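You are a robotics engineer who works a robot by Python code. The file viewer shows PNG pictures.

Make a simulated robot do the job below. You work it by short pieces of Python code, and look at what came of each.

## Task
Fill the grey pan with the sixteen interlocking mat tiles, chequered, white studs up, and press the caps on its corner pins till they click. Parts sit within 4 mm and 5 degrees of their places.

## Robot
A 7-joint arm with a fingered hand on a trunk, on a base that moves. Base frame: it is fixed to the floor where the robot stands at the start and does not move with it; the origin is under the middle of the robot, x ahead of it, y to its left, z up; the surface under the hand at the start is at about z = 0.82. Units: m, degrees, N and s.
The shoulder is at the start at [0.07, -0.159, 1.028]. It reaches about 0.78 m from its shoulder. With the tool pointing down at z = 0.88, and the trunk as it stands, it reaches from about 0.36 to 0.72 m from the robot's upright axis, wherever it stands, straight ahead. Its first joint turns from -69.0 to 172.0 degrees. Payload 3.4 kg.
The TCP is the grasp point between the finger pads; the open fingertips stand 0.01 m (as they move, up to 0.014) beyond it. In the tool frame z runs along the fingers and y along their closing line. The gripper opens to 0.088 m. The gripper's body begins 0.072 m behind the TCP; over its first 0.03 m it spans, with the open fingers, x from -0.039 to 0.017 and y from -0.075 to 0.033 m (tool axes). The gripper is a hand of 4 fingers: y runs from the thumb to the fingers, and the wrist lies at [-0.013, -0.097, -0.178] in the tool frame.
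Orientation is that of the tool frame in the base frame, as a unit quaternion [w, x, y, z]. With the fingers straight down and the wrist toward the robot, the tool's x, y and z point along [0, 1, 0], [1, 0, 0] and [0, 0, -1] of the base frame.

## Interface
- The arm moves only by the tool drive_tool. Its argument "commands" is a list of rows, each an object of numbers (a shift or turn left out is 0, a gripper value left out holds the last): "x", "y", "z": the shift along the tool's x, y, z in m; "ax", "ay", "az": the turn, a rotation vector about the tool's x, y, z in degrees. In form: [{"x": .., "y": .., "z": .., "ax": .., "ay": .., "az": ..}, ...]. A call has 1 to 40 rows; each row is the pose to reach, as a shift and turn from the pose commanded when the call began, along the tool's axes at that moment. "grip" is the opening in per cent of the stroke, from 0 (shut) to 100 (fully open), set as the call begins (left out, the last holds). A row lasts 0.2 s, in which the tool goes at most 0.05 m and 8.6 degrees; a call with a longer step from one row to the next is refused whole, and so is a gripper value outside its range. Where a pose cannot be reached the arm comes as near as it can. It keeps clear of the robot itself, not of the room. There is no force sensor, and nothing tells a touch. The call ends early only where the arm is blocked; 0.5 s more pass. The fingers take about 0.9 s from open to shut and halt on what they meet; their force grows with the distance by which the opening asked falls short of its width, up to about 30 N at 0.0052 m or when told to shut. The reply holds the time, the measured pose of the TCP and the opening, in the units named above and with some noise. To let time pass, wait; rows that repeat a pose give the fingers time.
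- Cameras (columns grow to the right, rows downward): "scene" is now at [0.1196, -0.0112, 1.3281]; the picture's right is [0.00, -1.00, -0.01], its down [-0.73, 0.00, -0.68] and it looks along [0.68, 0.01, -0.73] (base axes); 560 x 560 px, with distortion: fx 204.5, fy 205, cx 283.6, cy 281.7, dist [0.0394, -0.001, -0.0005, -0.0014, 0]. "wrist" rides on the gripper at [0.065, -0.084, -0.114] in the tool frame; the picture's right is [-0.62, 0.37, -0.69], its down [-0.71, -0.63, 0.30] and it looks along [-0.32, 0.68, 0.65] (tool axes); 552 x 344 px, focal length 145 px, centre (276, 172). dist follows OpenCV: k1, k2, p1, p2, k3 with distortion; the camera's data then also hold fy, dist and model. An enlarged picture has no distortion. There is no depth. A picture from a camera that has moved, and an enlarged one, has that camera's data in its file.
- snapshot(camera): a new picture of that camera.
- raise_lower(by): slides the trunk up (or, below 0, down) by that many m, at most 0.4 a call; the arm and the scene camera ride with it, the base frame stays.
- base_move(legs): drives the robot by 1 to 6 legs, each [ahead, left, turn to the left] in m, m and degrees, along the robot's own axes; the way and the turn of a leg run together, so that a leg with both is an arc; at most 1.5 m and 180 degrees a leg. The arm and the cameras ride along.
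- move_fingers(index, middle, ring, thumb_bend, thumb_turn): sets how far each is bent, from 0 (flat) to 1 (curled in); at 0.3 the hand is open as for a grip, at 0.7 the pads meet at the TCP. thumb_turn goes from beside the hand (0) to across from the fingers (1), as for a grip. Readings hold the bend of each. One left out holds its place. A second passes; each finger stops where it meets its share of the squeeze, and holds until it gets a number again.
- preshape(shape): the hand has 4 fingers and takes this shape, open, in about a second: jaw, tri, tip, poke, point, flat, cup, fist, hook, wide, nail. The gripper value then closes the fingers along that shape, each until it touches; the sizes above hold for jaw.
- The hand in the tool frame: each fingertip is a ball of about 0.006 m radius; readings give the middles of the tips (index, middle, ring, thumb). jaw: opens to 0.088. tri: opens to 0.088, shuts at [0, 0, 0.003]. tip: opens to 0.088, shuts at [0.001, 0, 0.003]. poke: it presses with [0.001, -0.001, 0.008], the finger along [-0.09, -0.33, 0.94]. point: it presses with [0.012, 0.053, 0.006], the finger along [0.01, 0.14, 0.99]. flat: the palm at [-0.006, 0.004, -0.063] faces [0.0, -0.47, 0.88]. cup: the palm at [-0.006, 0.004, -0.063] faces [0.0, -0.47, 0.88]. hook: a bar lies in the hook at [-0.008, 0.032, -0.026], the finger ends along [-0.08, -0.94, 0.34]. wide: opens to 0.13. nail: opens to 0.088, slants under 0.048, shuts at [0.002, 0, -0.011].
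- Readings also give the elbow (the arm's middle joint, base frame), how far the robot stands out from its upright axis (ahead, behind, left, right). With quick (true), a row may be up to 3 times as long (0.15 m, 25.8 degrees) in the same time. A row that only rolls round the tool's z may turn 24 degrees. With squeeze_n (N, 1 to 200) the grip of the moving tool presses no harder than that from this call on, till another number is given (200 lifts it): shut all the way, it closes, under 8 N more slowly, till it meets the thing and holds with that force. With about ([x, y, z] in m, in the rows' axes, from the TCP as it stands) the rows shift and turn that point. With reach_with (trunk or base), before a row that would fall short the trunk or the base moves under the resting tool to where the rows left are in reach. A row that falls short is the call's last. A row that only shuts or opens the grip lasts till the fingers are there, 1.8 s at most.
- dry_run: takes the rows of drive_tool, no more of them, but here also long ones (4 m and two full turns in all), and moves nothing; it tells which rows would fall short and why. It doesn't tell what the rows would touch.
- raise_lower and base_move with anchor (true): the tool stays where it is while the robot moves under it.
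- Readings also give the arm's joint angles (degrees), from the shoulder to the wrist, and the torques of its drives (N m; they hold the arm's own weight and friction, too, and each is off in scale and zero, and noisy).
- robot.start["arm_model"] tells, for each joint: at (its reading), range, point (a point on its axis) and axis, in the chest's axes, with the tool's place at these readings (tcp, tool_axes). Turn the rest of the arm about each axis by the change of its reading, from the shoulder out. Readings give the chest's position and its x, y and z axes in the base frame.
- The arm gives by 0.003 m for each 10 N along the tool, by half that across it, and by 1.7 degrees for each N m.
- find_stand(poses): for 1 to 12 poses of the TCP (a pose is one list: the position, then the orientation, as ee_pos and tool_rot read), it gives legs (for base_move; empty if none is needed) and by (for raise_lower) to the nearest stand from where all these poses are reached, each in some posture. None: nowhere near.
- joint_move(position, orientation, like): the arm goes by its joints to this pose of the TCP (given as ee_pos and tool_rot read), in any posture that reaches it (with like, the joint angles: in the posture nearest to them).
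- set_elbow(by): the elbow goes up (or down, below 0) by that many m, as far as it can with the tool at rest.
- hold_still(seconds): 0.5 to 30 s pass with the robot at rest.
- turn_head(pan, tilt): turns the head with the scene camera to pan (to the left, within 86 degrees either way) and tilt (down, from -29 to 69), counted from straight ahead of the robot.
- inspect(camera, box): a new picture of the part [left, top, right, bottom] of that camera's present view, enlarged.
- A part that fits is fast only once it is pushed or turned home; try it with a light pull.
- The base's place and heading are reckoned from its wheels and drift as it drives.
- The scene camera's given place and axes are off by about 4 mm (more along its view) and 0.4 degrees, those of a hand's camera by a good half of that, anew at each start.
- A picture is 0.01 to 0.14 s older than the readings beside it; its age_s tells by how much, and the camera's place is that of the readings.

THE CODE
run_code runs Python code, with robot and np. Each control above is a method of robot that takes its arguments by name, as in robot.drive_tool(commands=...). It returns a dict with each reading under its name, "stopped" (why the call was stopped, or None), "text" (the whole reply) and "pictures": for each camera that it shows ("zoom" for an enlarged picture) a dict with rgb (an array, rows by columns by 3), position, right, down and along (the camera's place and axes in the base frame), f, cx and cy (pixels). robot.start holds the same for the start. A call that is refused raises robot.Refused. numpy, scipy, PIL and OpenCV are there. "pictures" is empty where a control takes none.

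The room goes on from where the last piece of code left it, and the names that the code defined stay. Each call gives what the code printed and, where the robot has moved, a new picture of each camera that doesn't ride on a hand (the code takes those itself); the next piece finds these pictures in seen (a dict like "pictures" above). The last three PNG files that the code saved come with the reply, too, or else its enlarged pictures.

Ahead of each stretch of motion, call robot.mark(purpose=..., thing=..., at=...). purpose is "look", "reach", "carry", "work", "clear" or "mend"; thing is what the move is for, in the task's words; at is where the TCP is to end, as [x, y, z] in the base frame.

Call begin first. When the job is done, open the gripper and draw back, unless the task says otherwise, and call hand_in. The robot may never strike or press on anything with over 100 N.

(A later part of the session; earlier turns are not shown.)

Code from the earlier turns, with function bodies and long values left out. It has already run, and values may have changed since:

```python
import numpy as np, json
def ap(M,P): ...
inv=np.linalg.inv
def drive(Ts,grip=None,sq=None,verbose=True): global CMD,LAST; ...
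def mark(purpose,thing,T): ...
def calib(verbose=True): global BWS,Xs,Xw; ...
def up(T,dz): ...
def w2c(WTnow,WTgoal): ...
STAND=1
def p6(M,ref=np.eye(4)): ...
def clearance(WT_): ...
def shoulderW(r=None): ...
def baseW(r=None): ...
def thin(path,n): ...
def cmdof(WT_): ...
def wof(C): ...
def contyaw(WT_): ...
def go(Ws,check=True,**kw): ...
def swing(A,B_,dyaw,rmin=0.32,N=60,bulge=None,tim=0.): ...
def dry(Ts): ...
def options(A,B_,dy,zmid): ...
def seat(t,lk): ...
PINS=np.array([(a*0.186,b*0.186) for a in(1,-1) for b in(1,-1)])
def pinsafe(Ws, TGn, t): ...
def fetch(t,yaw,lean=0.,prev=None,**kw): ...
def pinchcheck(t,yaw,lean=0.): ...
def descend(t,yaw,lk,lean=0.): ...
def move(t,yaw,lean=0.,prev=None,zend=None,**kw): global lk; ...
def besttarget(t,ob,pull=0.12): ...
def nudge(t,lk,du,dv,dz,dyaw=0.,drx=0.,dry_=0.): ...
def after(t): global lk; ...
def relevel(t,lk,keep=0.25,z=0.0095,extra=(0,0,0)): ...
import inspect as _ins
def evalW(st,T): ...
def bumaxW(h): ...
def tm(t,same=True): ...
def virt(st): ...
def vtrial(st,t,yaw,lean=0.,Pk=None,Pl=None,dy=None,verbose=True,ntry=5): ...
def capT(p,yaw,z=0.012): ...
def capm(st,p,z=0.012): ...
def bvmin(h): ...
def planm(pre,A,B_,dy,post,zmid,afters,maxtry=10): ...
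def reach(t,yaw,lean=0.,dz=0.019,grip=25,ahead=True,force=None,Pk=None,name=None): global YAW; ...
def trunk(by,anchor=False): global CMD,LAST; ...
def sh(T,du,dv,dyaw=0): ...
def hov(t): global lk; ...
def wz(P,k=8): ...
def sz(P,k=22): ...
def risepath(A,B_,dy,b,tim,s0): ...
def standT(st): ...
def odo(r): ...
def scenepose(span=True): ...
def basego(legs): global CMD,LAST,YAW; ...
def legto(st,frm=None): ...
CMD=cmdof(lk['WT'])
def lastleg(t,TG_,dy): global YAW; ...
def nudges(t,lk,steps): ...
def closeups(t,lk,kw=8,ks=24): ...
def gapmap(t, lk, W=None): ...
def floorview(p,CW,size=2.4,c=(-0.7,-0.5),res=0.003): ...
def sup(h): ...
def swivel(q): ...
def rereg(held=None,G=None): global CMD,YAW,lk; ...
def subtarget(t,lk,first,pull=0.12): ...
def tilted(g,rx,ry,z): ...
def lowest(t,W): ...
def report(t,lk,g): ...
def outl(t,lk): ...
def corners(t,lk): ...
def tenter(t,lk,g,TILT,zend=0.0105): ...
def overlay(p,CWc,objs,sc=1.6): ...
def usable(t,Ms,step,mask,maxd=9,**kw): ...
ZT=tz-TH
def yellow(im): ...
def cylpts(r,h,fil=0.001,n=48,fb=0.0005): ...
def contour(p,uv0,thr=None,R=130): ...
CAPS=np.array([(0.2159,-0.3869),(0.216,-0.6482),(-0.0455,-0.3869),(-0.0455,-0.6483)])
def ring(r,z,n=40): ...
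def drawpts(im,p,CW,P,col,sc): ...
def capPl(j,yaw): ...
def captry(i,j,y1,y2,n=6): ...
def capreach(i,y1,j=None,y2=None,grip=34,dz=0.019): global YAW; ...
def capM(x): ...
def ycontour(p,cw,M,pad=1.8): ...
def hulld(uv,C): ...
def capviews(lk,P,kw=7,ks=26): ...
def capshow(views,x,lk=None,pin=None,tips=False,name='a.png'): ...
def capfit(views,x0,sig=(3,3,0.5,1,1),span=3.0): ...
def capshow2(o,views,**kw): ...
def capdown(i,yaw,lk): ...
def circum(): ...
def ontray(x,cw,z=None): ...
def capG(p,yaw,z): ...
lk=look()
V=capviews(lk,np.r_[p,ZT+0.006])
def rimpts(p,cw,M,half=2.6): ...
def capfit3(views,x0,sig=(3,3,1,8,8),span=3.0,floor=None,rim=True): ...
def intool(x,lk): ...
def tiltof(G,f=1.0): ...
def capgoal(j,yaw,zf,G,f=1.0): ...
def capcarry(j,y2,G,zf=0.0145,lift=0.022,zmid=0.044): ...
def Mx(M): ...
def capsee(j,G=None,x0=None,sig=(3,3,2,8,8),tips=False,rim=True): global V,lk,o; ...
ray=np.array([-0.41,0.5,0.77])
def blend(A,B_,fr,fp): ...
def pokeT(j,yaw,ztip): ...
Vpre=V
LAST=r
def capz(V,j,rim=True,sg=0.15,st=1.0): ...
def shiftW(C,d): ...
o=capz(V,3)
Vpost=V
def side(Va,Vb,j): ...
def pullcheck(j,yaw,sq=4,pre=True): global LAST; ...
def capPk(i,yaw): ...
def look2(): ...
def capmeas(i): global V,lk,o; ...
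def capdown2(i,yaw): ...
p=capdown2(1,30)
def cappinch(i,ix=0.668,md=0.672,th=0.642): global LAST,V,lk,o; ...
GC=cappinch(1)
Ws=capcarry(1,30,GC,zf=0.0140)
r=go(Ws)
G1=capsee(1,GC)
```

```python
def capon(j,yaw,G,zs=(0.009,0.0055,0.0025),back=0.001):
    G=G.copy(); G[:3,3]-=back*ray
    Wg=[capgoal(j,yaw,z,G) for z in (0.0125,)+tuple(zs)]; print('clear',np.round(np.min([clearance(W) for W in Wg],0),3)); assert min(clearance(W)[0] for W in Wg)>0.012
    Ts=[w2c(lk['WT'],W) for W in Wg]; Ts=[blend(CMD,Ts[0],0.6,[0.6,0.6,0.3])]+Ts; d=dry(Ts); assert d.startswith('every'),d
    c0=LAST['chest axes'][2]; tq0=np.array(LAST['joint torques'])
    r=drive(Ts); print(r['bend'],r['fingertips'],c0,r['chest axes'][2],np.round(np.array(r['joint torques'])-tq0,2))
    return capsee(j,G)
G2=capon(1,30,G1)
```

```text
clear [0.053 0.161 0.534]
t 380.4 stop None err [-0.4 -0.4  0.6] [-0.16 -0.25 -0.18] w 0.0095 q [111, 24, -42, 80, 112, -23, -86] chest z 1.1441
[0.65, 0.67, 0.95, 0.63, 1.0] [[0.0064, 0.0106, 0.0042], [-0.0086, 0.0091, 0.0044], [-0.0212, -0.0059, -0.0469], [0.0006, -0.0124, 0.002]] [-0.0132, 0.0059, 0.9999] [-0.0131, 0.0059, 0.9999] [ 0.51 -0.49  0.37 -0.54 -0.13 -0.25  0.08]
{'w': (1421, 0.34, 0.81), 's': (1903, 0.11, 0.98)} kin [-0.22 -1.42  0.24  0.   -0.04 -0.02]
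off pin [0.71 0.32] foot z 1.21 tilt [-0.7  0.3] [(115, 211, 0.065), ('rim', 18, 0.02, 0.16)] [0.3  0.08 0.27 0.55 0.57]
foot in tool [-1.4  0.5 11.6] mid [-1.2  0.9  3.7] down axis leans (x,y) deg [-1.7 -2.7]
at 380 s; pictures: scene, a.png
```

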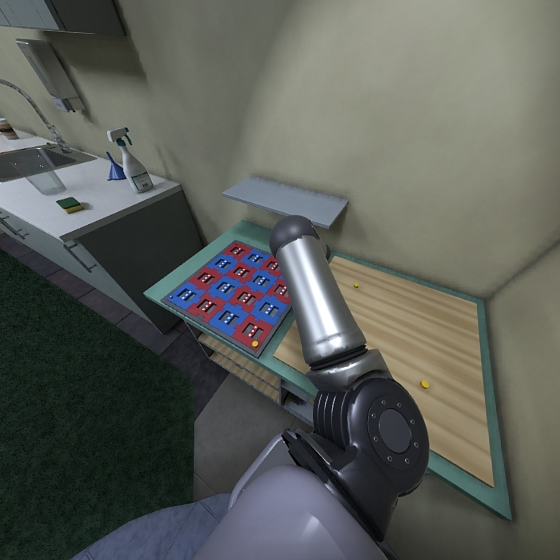

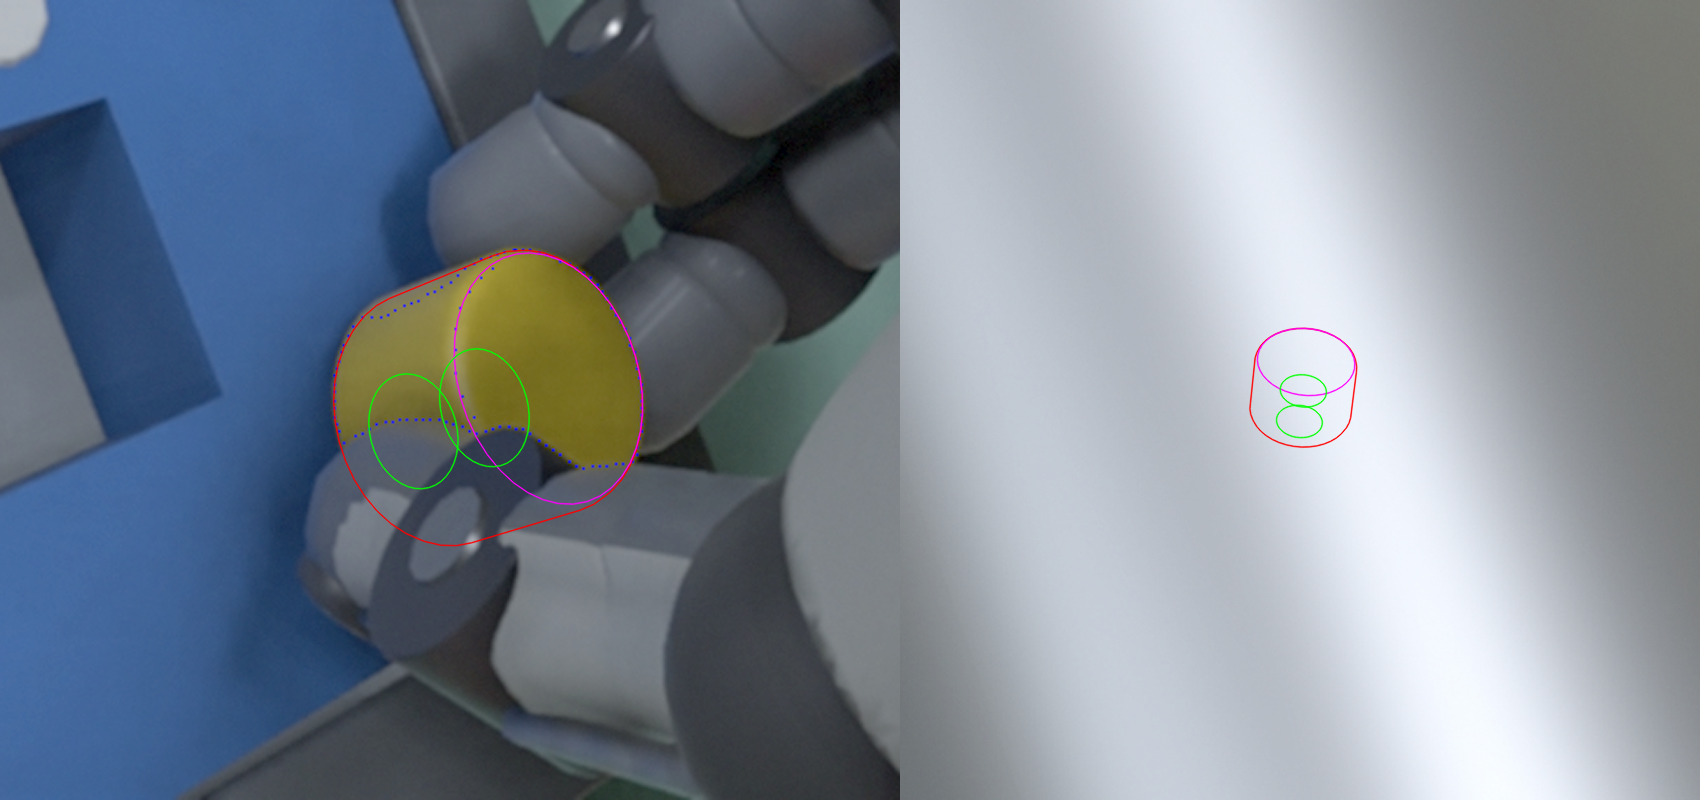

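```python
PK=np.array([0.002,-0.0008,0.008])
def caprelease(j,yaw):
    global LAST,Vpre
    T=w2c(lk['WT'],pokeT(j,yaw,0.0127+0.0095)); A=CMD.copy()
    Ts=[up(CMD,0.0005),blend(A,T,0.1,[0,0,0.25]),blend(A,T,0.6,[0.5,0.5,0.72]),T]; d=dry(Ts+[up(T,-0.024)]); print(p6(T,CMD),np.round(clearance(wof(T)),3)); assert d.startswith('every'),d
    mark('work','cap',cmdof(pokeT(j,yaw,0.0127)))
    r=drive(Ts,grip=32); LAST=robot.preshape(shape='poke'); print(LAST['fingertips'][0])
    capsee(j,x0=np.r_[PINS[j]*1000,1,0,0]); capz(V,j); Vpre=V
def cappress(j,yaw,zs=(0.0165,0.0125,0.0085,0.0045,0.001)):
    c0=LAST['chest axes'][2]; tq0=np.array(LAST['joint torques']); Ts=[w2c(lk['WT'],pokeT(j,yaw,z)) for z in zs]; d=dry(Ts); assert d.startswith('every'),d
    r=drive(Ts); print(r['bend'],r['fingertips'][0],c0,r['chest axes'][2],np.round(np.array(r['joint torques'])-tq0,2))
    capsee(j,x0=np.r_[PINS[j]*1000,0.5,0,0]); print('tip',np.round((ap(lk['WT'],PK)-np.r_[PINS[j],0])*1000,1),'ball',np.round((ap(lk['WT'],np.array(r['fingertips'][0]))-np.r_[PINS[j],0])*1000,1)); o=capz(V,j); side(Vpre,V,j)
caprelease(1,30)
```

```text
[ 2.18 -2.44 17.34 -1.95  1.44 -0.2 ] [0.042 0.157 0.539]
t 381.7 stop None err [-0.5  0.4  0.6] [-0.16 -0.01 -0.28] w 0.0277 q [114, 24, -43, 79, 97, -22, -74] chest z 1.1441
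[0.0019, 0.004, 0.0041]
{'w': (1393, 0.28, 0.9), 's': (1890, 0.11, 0.98)} kin [-0.53 -0.68  0.31  0.05 -0.1   0.05]
off pin [-0.04  0.03] foot z 1.3 tilt [-0.1 -1.2] [(173, 211, 0.079), ('rim', 20, 0.04, 0.19)] [0.17 0.08 0.22 0.5  0.46]
foot in tool [ 1.7 -1.8 29.4] mid [ 1.8 -1.9 21.4] down axis leans (x,y) deg [-0.9  0.9]
off [-0.03  0.01] z 1.25 tilt [-0.1 -1. ] | on axis z 1.21 side 0.01 [(172, 211, 0.077), ('rim', 20, 0.07, 0.18)]
at 383 s; pictures: scene, a.png
```

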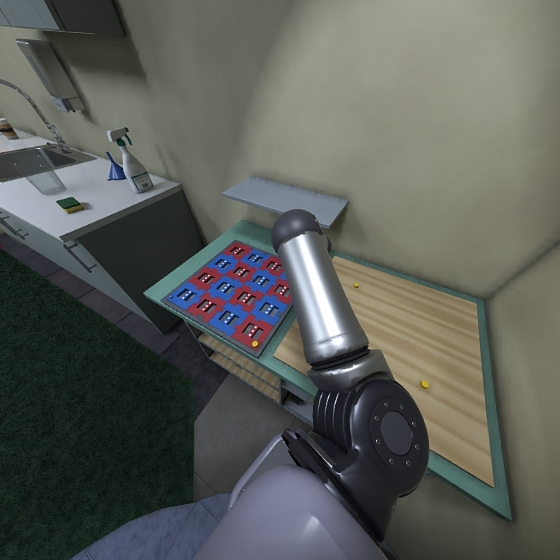

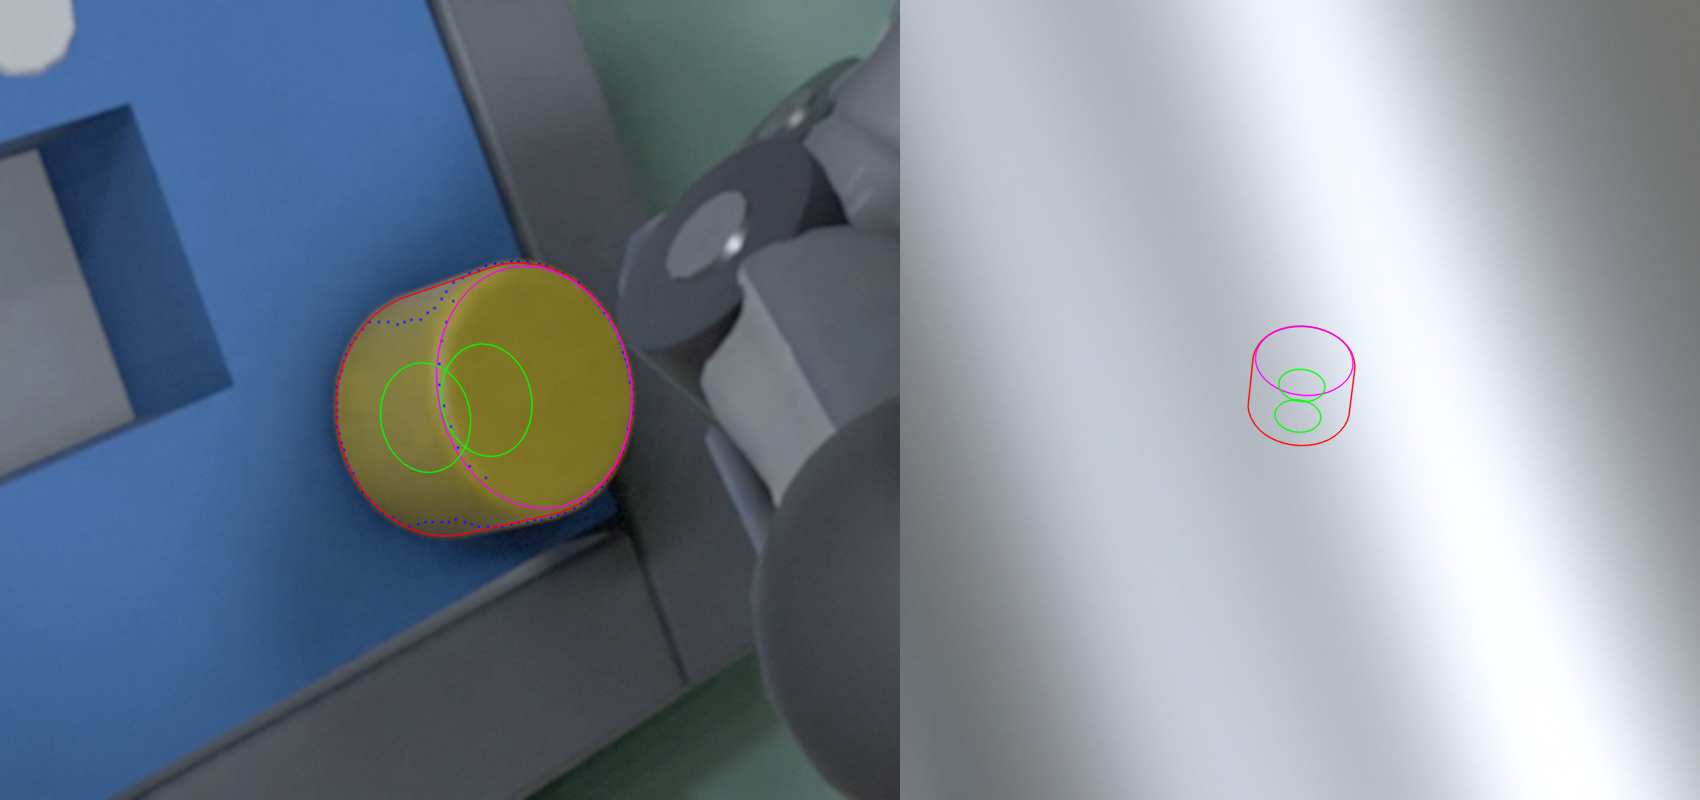

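```python
cappress(1,30)
```

```text
t 385.0 stop None err [ 0.9  1.6 12.1] [-1.12  0.4   0.12] w 0.0 q [112, 25, -41, 77, 101, -20, -77] chest z 1.1438
[0.72, 0.93, 0.95, 1.0, 1.0] [0.0015, -0.0031, 0.001] [-0.0131, 0.0059, 0.9999] [-0.0162, 0.0047, 0.9999] [-8.79  3.57  3.74  5.94 -1.   -0.41 -0.28]
{'w': (1246, 0.29, 0.86), 's': (1926, 0.11, 0.98)} kin [-0.95 -0.77  0.32 -0.   -0.07  0.12]
off pin [-0.88  0.1 ] foot z 0.81 tilt [-0.1 -2.1] [(118, 229, 0.076), ('rim', 27, -0.02, 0.16)] [0.22 0.07 0.31 0.43 0.51]
foot in tool [ 1.9 -3.2 18.7] mid [ 2.1 -3.3 10.7] down axis leans (x,y) deg [-1.5  0.9]
tip [ 1.   1.2 11.5] ball [-0.8 -0.5 18.5]
off [-0.56  0.04] z 0.33 tilt [-0.2 -1.8] | on axis z -0.33 side 0.04 [(118, 229, 0.079), ('rim', 27, 0.01, 0.15)]
at 385 s; pictures: scene, a.png
```

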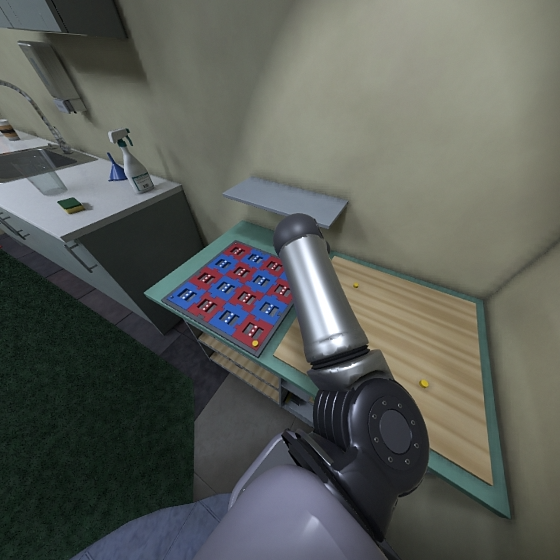

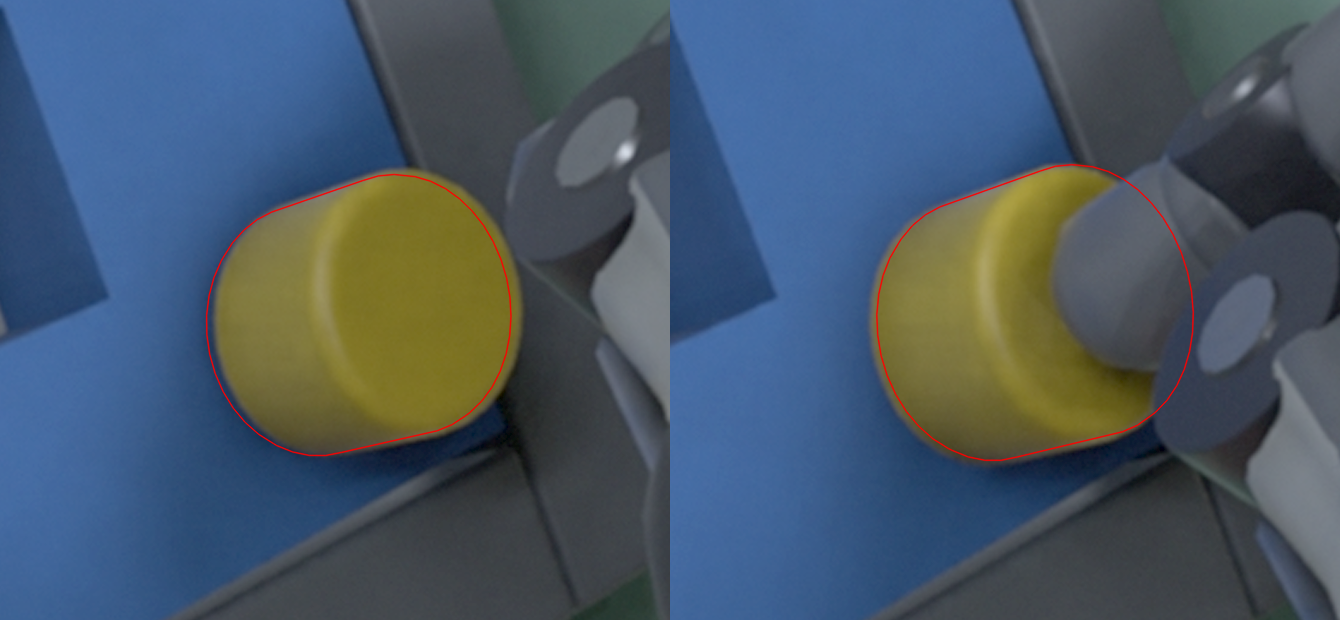

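```python
def capoff(j,yaw):
    global Vpost
    T=cmdof(pokeT(j,yaw,0.0127+0.009)); T[:3,:3]=CMD[:3,:3]
    r=drive([blend(CMD,T,0.3,[0.3,0.3,0.35]),blend(CMD,T,0.7,[0.8,0.8,0.75]),T])
    capsee(j,x0=np.r_[PINS[j]*1000,0.5,0,0]); o=capz(V,j); Vpost=V; return o
o=capoff(1,30)
if o[0][2]<0.8: pullcheck(1,30,sq=5)
```

```text
t 386.2 stop None err [ 1.  -1.  -0.4] [-0.32  0.15  0.12] w 0.0 q [114, 24, -43, 79, 97, -21, -74] chest z 1.1448
{'w': (1299, 0.3, 0.86), 's': (1895, 0.11, 0.98)} kin [-0.89 -0.42  0.35  0.05 -0.04  0.07]
off pin [0.17 0.09] foot z -0.18 tilt [ 0.  -0.8] [(158, 211, 0.085), ('rim', 23, 0.03, 0.14)] [0.17 0.08 0.23 0.49 0.48]
foot in tool [ 1.3 -1.9 29.8] mid [ 1.4 -2.  21.8] down axis leans (x,y) deg [-0.5  0.6]
off [0.08 0.09] z -0.1 tilt [-0.1 -0.6] | on axis z -0.01 side 0.1 [(158, 211, 0.085), ('rim', 23, 0.05, 0.13)]
t 388.6 stop None err [ 1.2 -0.2 -0.1] [-0.02  0.12  0.06] w 0.0313 q [112, 25, -41, 78, 99, -20, -77] chest z 1.1448
[[0.0073, 0.0187, 0.0034], [-0.0075, 0.0199, 0.0036], [-0.0215, -0.0056, -0.0466], [-0.0002, -0.0221, 0.0015]]
t 390.4 stop None err [ 2.   0.5 -1. ] [-0.02  0.12  0.06] w 0.0143 q [112, 25, -41, 78, 99, -20, -77] chest z 1.1448
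[[0.0071, 0.0096, 0.0034], [-0.0069, 0.0107, 0.0032], [-0.0203, -0.006, -0.0525], [0.0003, -0.0146, 0.0009]] [-0.0127, 0.0061, 0.9999]
t 391.1 stop None err [ 2.   0.4 -1.7] [-0.02  0.12 -0.04] w 0.0141 q [112, 25, -41, 78, 99, -20, -77] chest z 1.1454
[[0.0074, 0.0103, 0.0034], [-0.0069, 0.0107, 0.0032], [-0.021, -0.0053, -0.0544], [0.0003, -0.0146, 0.0009]] [-0.0123, 0.0063, 0.9999] rose 2.3 [ 1.15 -0.33 -0.41  0.23 -0.1   0.07  0.03]
{'w': (1090, 0.33, 0.83), 's': (1942, 0.11, 0.99)} kin [-0.66 -1.17 -0.11  0.14 -0.02  0.1 ]
off pin [ 0.8  -0.06] foot z -1.08 tilt [-0.3 -0.9] [(112, 222, 0.1), ('rim', 17, 0.11, 0.18)] [0.24 0.08 0.24 0.56 0.67]
foot in tool [-0.8  0.5 15. ] mid [-0.7  0.3  7. ] down axis leans (x,y) deg [-0.8  1. ]
off [ 0.43 -0.04] z -0.73 tilt [-0.4 -0.4] | on axis z -0.24 side 0.02 [(111, 222, 0.094), ('rim', 17, 0.18, 0.18)]
at 391 s; pictures: scene, a.png
```

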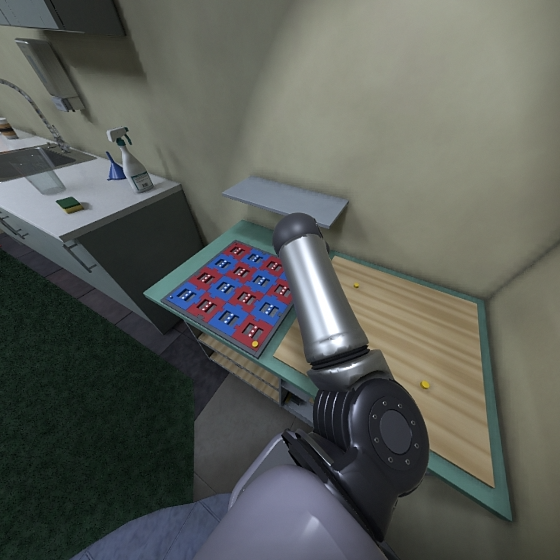

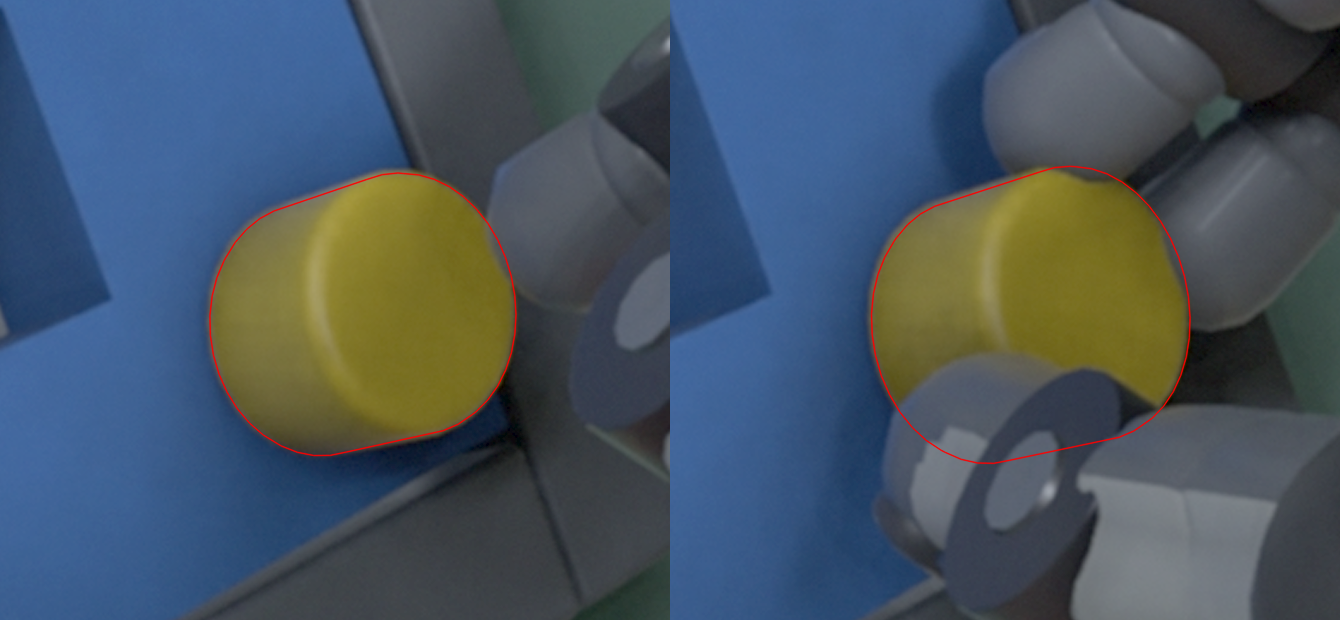

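```python
print(baseW(),shoulderW())
for j in (2,0):
    for y in (30,45,60,75,90,105):
        W=capPl(j,y)
        try:
            Ws=[up(wof(CMD),0.02)]+thin(swing(up(wof(CMD),0.02),up(W,0.02),y-contyaw(wof(CMD)),bulge=0),12)+[W,up(W,-0.008)]
            print(j,y,dry([cmdof(x) for x in Ws])[:150])
        except Exception as e: print(j,y,repr(e)[:100])
```

```text
(np.float64(-0.4621372372273357), np.float64(-0.49331135159623407), np.float64(74.75655023195111)) [-0.30752909 -0.45377016  0.3094095 ]
2 30 would fall short: row 13, 14, 15 (row 13: the arm is stretched; short by 0.044 m and 0.0 degrees; no clear posture reaches the last pose from here; it
2 45 would fall short: row 13, 14, 15 (row 13: the arm is stretched; short by 0.021 m and 1.0 degrees; no clear posture reaches the last pose from here; it
2 60 would fall short: row 13, 14, 15 (row 13: the arm is stretched; short by 0.004 m and 0.0 degrees; the last pose is in reach with the trunk moved by -0
2 75 would fall short: row 14, 15 (row 14: the arm is stretched; short by 0.01 m and 0.0 degrees; the last pose is in reach with the trunk moved by -0.05 m
2 90 would fall short: row 13, 14, 15 (row 13: the arm is stretched; short by 0.007 m and 1.0 degrees; the last pose is in reach with the trunk moved by -0
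2 105 would fall short: row 13, 14, 15 (row 13: the arm is stretched; short by 0.028 m and 4.0 degrees; no clear posture reaches the last pose from here; it
0 30 would fall short: row 7, 8, 9, 10, 11, 12, 13, 14, 15 (row 7: the arm is stretched; short by 0.01 m and 0.0 degrees; no clear posture reaches the last
0 45 would fall short: row 7, 8, 9, 10, 11, 12, 13, 14, 15 (row 7: the arm is stretched; short by 0.01 m and 0.0 degrees; no clear posture reaches the last
0 60 would fall short: row 7, 8, 9, 10, 11, 12, 13, 14, 15 (row 7: the arm is stretched; short by 0.015 m and 1.0 degrees; no clear posture reaches the las
0 75 would fall short: row 7, 8, 9, 10, 11, 12, 13, 14, 15 (row 7: the arm is stretched; short by 0.024 m and 3.0 degrees; no clear posture reaches the las
0 90 would fall short: row 6, 7, 8, 9, 10, 11, 12, 13, 14, 15 (row 6: the arm is stretched; short by 0.004 m and 1.0 degrees; no clear posture reaches the 
0 105 would fall short: row 6, 7, 8, 9, 10, 11, 12, 13, 14, 15 (row 6: the arm is stretched; short by 0.017 m and 3.0 degrees; no clear posture reaches the
at 391 s; pictures: scene
```

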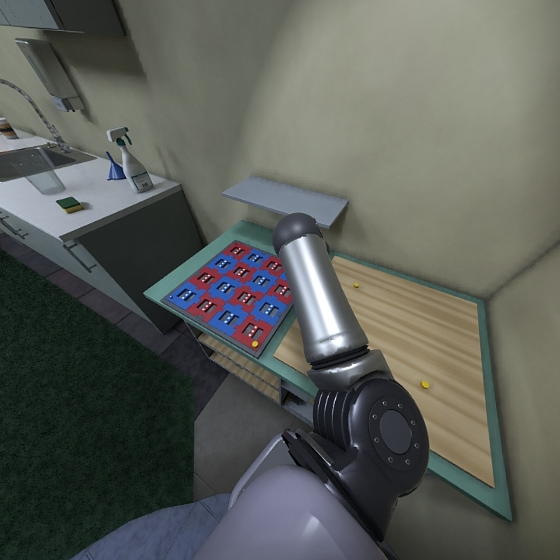

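```python
for h in (60,74.8):
  for bv in (-0.26,-0.22,-0.18,-0.14):
    st=(-0.465,bv,h,0.118); row=[]
    for nm,fn,ys in (('p2',lambda y:capPl(2,y),(0,20,40,60,80,100)),('c0',lambda y:capPk(0,y),(-20,0,15,30)),('p0',lambda y:capPl(0,y),(0,15,30,45))):
        row.append(nm+' '+' '.join('%d:%d'%(y,evalW(st,fn(y))[0]) for y in ys))
    print(h,bv,' | '.join(row))
for y in (15,30,45,60): print('c3',y,evalW((-0.462,-0.493,74.8,0.118),capPk(3,y)))
for y in (0,15,30,45): print(y,np.round(clearance(capPl(0,y)),3),np.round(clearance(up(capPl(0,y),0.02)),3),np.round(clearance(up(capPk(0,y),0.03)),3))
```

```text
60 -0.26 p2 0:28 20:36 40:39 60:36 80:34 100:43 | c0 -20:33 0:31 15:31 30:32 | p0 0:-99 15:-99 30:-99 45:-99
60 -0.22 p2 0:27 20:35 40:33 60:29 80:28 100:33 | c0 -20:31 0:30 15:31 30:33 | p0 0:0 15:12 30:18 45:16
60 -0.18 p2 0:21 20:29 40:23 60:20 80:21 100:25 | c0 -20:30 0:30 15:32 30:36 | p0 0:27 15:39 30:43 45:40
60 -0.14 p2 0:18 20:20 40:14 60:12 80:13 100:17 | c0 -20:31 0:32 15:36 30:41 | p0 0:54 15:61 30:61 45:62
74.8 -0.26 p2 0:27 20:35 40:31 60:28 80:27 100:32 | c0 -20:25 0:28 15:30 30:33 | p0 0:2 15:15 30:20 45:18
74.8 -0.22 p2 0:21 20:28 40:22 60:19 80:20 100:24 | c0 -20:29 0:30 15:32 30:35 | p0 0:30 15:41 30:45 45:42
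74.8 -0.18 p2 0:18 20:19 40:13 60:11 80:12 100:16 | c0 -20:31 0:32 15:34 30:36 | p0 0:56 15:56 30:54 45:63
74.8 -0.14 p2 0:14 20:10 40:5 60:3 80:4 100:8 | c0 -20:32 0:33 15:34 30:16 | p0 0:52 15:50 30:49 45:60
c3 15 (np.float64(0.1282445080479988), (np.float64(-10.0), array([  27.,  139.,   42.,  131.,  109.,  -44., -172.])))
c3 30 (np.float64(3.4043927234066587), (np.float64(-10.0), array([  28.,  138.,   40.,  125.,   91.,  -45., -169.])))
c3 45 (np.float64(5.928550197417906), (np.float64(-10.0), array([  29.,  137.,   39.,  120.,   75.,  -48., -166.])))
c3 60 (np.float64(6.783143686736395), (np.float64(-10.0), array([  30.,  136.,   40.,  114.,   61.,  -51., -165.])))
0 [0.066 0.162 0.96 ] [0.052 0.162 0.96 ] [0.097 0.132 0.389]
15 [0.063 0.16  0.935] [0.048 0.16  0.935] [0.123 0.131 0.364]
30 [0.057 0.16  0.913] [0.042 0.16  0.913] [0.148 0.131 0.342]
45 [0.039 0.161 0.895] [0.035 0.161 0.895] [0.154 0.132 0.324]
at 391 s; pictures: none, as the robot has not moved
```

```python
stL=(-0.465,-0.215,74.8,0.191-LAST['trunk travel left (down, up)'][1]); print(stL)
for y in (-40,-20,0,20): print('c3 from L',y,evalW(stL,capPk(3,y)))
YAW=30
for y in (30,45,60):
    try:
        Ws,Pk=capreach(3,y); pre=[cmdof(W) for W in thin(Ws,14)+[Pk,up(Pk,0.04)]]; print(y,'pick',dry(pre)[:100])
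        keep=BWS[STAND]; Cm=pre[-1]; BWS[STAND]=virt(stL)
        try:
            A=wof(Cm); print('  after base move',np.round(A[:3,3],3))
            for y2 in (20,45,70,95):
                oo=options(A,up(capPl(2,y2),0.022),y2-y,0.046); res=[]
                for c_,b,tim,p_ in oo[:6]:
                    res.append((b,tim,round(c_,2),dry(pre+[cmdof(W) for W in thin(p_,16)+[capPl(2,y2),up(capPl(2,y2),-0.008)]])[:5]))
                print('   ',y2,res)
        finally: BWS[STAND]=keep
    except Exception as e: print(y,repr(e)[:200])
```

```text
(-0.465, -0.215, 74.8, 0.11800000000000001)
c3 from L -40 (np.float64(5.629449331484807), (np.float64(-10.0), array([  52.,  141.,   16.,   87.,  101.,  -23., -117.])))
c3 from L -20 (np.float64(3.8163836568930094), (np.float64(-10.0), array([  57.,  143.,   11.,   79.,   80.,  -36., -114.])))
c3 from L 0 (np.float64(3.072680044348317), (np.float64(-10.0), array([  64.,  144.,    6.,   68.,   64.,  -50., -116.])))
c3 from L 20 (np.float64(3.1922229317053166), (np.float64(-10.0), array([  74.,  144.,    1.,   51.,   52.,  -65., -119.])))
path bulge 0.06 timing 0 rows 16 clear [0.042 0.16  0.081]
30 pick every row is in reach
  after base move [-0.049 -0.368  0.047]
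    20 [(0.18, 0, np.float64(1.11), 'would'), (0.23, 0, np.float64(1.17), 'would')]
    45 [(0.14, 0, np.float64(1.03), 'would'), (0.14, 0.6, np.float64(1.04), 'would'), (0.14, -0.6, np.float64(1.04), 'would'), (0.18, 0, np.float64(1.06), 'would'), (0.18, 0.6, np.float64(1.07), 'would'), (0.18, -0.6, np.float64(1.08), 'would')]
    70 [(0.14, 0, np.float64(0.99), 'every'), (0.14, 0.6, np.float64(1.0), 'every'), (0.14, -0.6, np.float64(1.01), 'every'), (0.18, 0, np.float64(1.04), 'every'), (0.18, 0.6, np.float64(1.04), 'every'), (0.18, -0.6, np.float64(1.06), 'every')]
    95 [(0.1, 0, np.float64(0.98), 'every'), (0.1, 0.6, np.float64(0.98), 'every'), (0.14, 0.6, np.float64(0.98), 'every'), (0.14, 0, np.float64(0.99), 'every'), (0.1, -0.6, np.float64(1.0), 'every'), (0.14, -0.6, np.float64(1.01), 'every')]
path bulge 0.03 timing 0 rows 16 clear [0.042 0.16  0.062]
45 pick every row is in reach
  after base move [-0.05  -0.368  0.047]
    20 [(0.14, 0, np.float64(1.1), 'would'), (0.14, -0.6, np.float64(1.11), 'would'), (0.14, 0.6, np.float64(1.12), 'would'), (0.18, 0, np.float64(1.12), 'would'), (0.18, -0.6, np.float64(1.13), 'would'), (0.18, 0.6, np.float64(1.13), 'would')]
    45 [(0.14, 0, np.float64(1.04), 'would'), (0.18, 0, np.float64(1.07), 'would'), (0.23, 0, np.float64(1.15), 'would')]
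    70 [(0.14, 0, np.float64(1.0), 'every'), (0.14, 0.6, np.float64(1.0), 'every'), (0.14, -0.6, np.float64(1.02), 'every'), (0.18, 0, np.float64(1.04), 'every'), (0.18, 0.6, np.float64(1.05), 'every'), (0.18, -0.6, np.float64(1.06), 'every')]
    95 [(0.1, 0, np.float64(0.98), 'every'), (0.1, 0.6, np.float64(0.98), 'every'), (0.14, 0.6, np.float64(0.99), 'every'), (0.14, 0, np.float64(0.99), 'every'), (0.1, -0.6, np.float64(1.0), 'every'), (0.14, -0.6, np.float64(1.01), 'every')]
path bulge 0.03 timing 0 rows 16 clear [0.042 0.16  0.049]
60 pick every row is in reach
  after base move [-0.05  -0.369  0.047]
    20 [(0.14, 0, np.float64(1.1), 'would'), (0.14, -0.6, np.float64(1.11), 'would'), (0.14, 0.6, np.float64(1.12), 'would'), (0.18, 0, np.float64(1.12), 'would'), (0.18, -0.6, np.float64(1.13), 'would'), (0.18, 0.6, np.float64(1.14), 'would')]
    45 [(0.14, 0, np.float64(1.04), 'would'), (0.14, -0.6, np.float64(1.05), 'would'), (0.14, 0.6, np.float64(1.05), 'would'), (0.18, 0, np.float64(1.08), 'would'), (0.18, -0.6, np.float64(1.08), 'would'), (0.18, 0.6, np.float64(1.09), 'would')]
    70 [(0.14, 0, np.float64(1.0), 'every'), (0.18, 0, np.float64(1.05), 'every'), (0.23, 0, np.float64(1.13), 'every')]
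    95 [(0.1, 0, np.float64(0.97), 'every'), (0.1, 0.6, np.float64(0.98), 'every'), (0.14, 0, np.float64(0.99), 'every'), (0.1, -0.6, np.float64(0.99), 'every'), (0.14, 0.6, np.float64(0.99), 'every'), (0.14, -0.6, np.float64(1.01), 'every')]
at 391 s; pictures: scene
```

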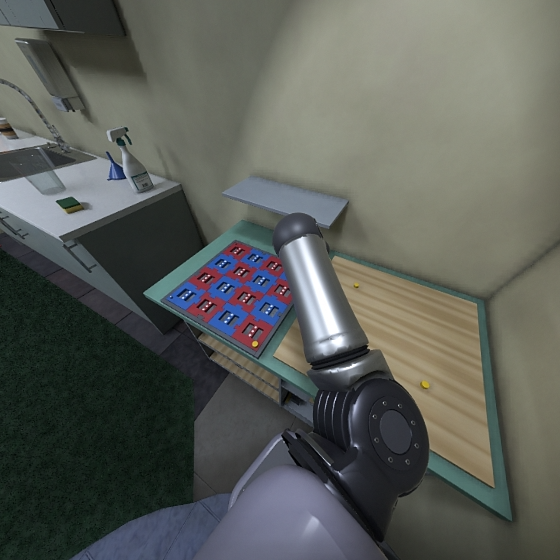

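```python
Ws,Pk=capreach(3,40); pre=[cmdof(W) for W in thin(Ws,6)+[up(Pk,0.04)]]
keep=BWS[STAND]; BWS[STAND]=virt(stL); okall=False
try:
    A=wof(pre[-1]); P2=up(capPl(2,85),0.022); C0=up(capPk(0,30),0.026); P0=up(capPl(0,30),0.02)
    s1=thin(options(A,P2,45,0.046)[0][3],9)
    for o2 in options(P2,C0,-55,0.046)[:4]:
        for o3 in options(C0,P0,0,0.046)[:2]:
            d=dry(pre+[cmdof(W) for W in s1+thin(o2[3],9)+[capPk(0,30),C0]+thin(o3[3],8)+[up(P0,-0.032)]]); print(o2[1:3],o3[1:3],d[:90]); okall|=d.startswith('every')
finally: BWS[STAND]=keep
if okall:
    mark('reach','cap',cmdof(Pk)); r=go(Ws,grip=32,sq=20); YAW=40; p=capmeas(3)
```

```text
path bulge 0.03 timing 0 rows 16 clear [0.042 0.16  0.068]
(0.06, 0) (0, 0) every row is in reach
(0.06, 0) (-0.03, 0) every row is in reach
(0.06, -0.6) (0, 0) every row is in reach
(0.06, -0.6) (-0.03, 0) every row is in reach
(0.03, 0) (0, 0) every row is in reach
(0.03, 0) (-0.03, 0) every row is in reach
(0.06, 0.6) (0, 0) every row is in reach
(0.06, 0.6) (-0.03, 0) every row is in reach
t 394.9 stop None err [1.6 1.  1.1] [-0.21 -0.15 -0.21] w 0.0264 q [127, 69, -96, 121, 107, -93, -161] chest z 1.145
look failed ValueError('need at least one array to concatenate')
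0 d [0.5 0.8] scale 0.9902 [(145, 209, 0.066)] in tool [-3.4 -1.9 31.8]
1 d [-0.5  0.4] scale 0.9999 [(80, 144, 0.085)] in tool [-3.1 -2.9 31.8]
WT-cmd [ 0.76  3.26  0.08 -0.05 -0.23  0.25]
at 395 s; pictures: scene, a.png
```

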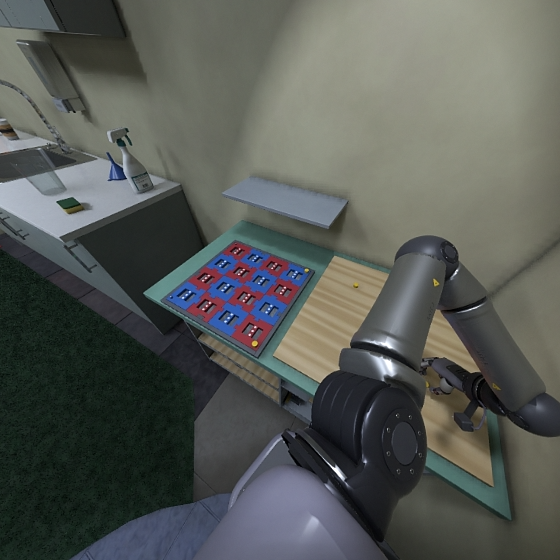

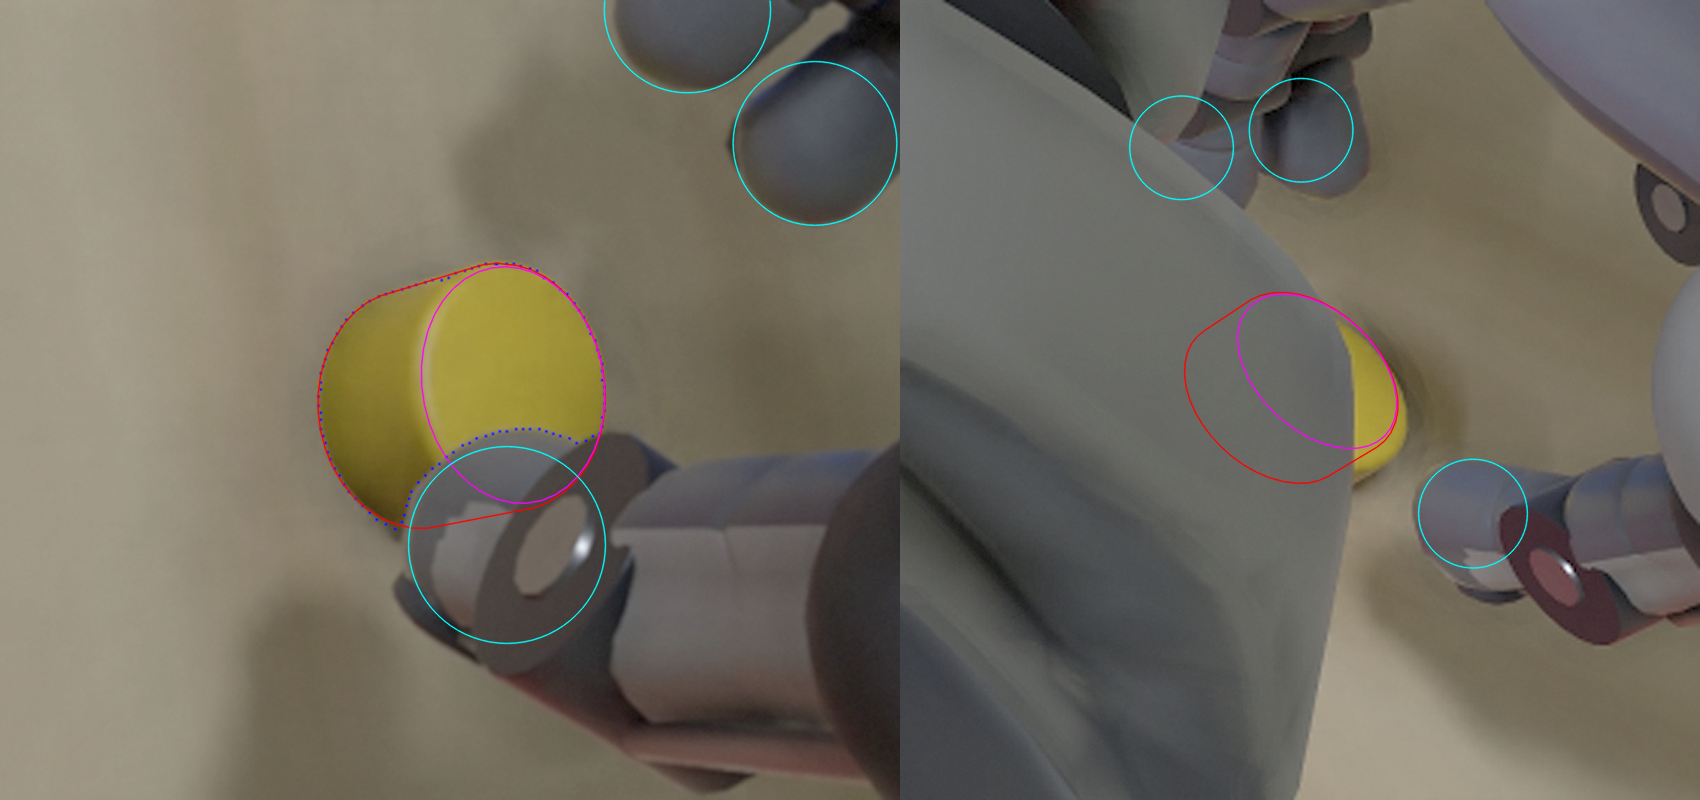

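```python
CAPS[3]=p
p=capdown2(3,40); e=ap(inv(lk['WT']),np.r_[p,ZT])*1000
if abs(e[0]+1.3)<1.5 and abs(e[1])<2 and 11.8<e[2]<14: GC=cappinch(3)
```

```text
t 396.2 stop None err [-0.1  1.3  2. ] [0.02 0.12 0.11] w 0.0264 q [128, 72, -94, 119, 108, -91, -161] chest z 1.145
[[0.0072, 0.0208, 0.0044], [-0.0065, 0.0197, 0.0027], [-0.0206, -0.0067, -0.0477], [0.0, -0.0205, 0.0034]] [-0.0134, 0.0046, 0.9999]
look failed ValueError('need at least one array to concatenate')
0 d [ 0.6 -0.4] scale 0.9846 [(174, 235, 0.071)] in tool [-1.4 -0.3 13. ]
1 d [ 2.2 -2.4] scale 1.0 [(20, 138, 0.151)] in tool [-3.9 -0.4 13. ]
WT-cmd [ 2.05  2.7   0.36  0.15  0.19 -0.08]
[0.68, 0.68, 0.95, 0.63, 1.0] [[0.0049, 0.0097, 0.0029], [-0.0101, 0.0088, 0.0038], [-0.0206, -0.0067, -0.0477], [0.0006, -0.0143, 0.0016]] (array([-2. , -1.5]), np.float64(13.1))
look failed ValueError('need at least one array to concatenate')
[ -43.4 -649.1   -7.2    2.8   -1.9] [(107, 244, 0.075), ('rim', 15, -0.01, 0.1)] [0.29 0.06 0.3  0.46 0.61]
foot in tool [-2.7 -0.1 14.5] mid [-2.8 -0.6  6.5] down axis leans (x,y) deg [0.5 3.5]
at 398 s; pictures: scene, a.png
```

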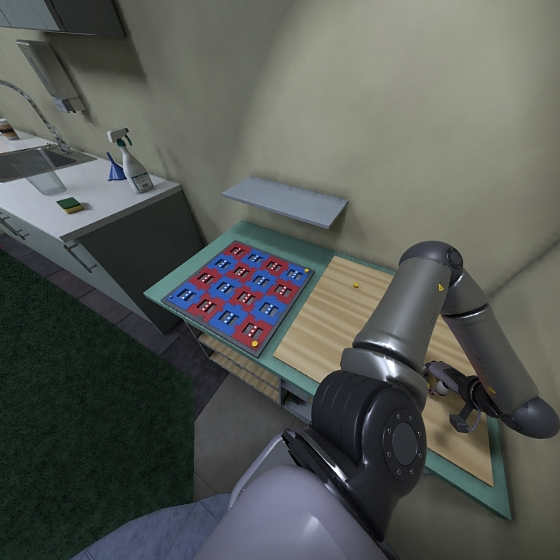

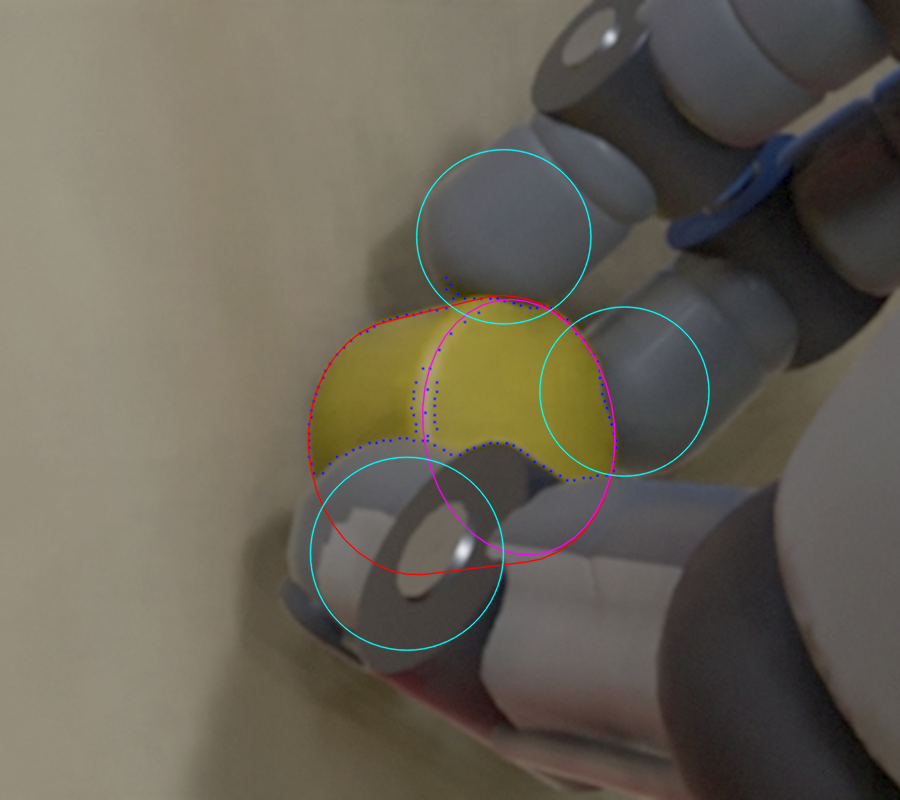

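```python
mark('carry','cap',cmdof(capgoal(2,85,0,GC)))
r=drive([up(CMD,0.005),up(CMD,0.016),up(CMD,0.032),up(CMD,0.042)]); print(r['bend'],r['fingertips'])
lk=look2(); x0=Mx(lk['WT']@GC); V=capviews(lk,x0[:3]/1000+[0,0,0.006]); o=capfit3(V[:1],x0,sig=(3,3,2,8,8)); print(o[1],o[3]); G1=intool(o[0],lk); capshow2(o,V,lk=lk,tips=True); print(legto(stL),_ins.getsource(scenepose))
```

```text
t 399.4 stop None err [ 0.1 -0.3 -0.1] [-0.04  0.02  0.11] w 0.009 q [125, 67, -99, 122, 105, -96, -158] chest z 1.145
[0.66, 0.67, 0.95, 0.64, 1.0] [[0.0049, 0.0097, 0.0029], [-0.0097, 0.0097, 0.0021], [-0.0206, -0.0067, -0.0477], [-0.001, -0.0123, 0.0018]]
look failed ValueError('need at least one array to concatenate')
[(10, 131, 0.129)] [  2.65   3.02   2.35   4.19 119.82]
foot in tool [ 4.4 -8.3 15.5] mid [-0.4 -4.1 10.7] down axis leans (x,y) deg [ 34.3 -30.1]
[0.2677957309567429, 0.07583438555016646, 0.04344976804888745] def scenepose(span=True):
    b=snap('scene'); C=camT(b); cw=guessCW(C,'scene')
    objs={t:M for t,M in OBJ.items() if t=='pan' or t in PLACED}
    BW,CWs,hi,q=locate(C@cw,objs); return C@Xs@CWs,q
at 399 s; pictures: scene, a.png
```

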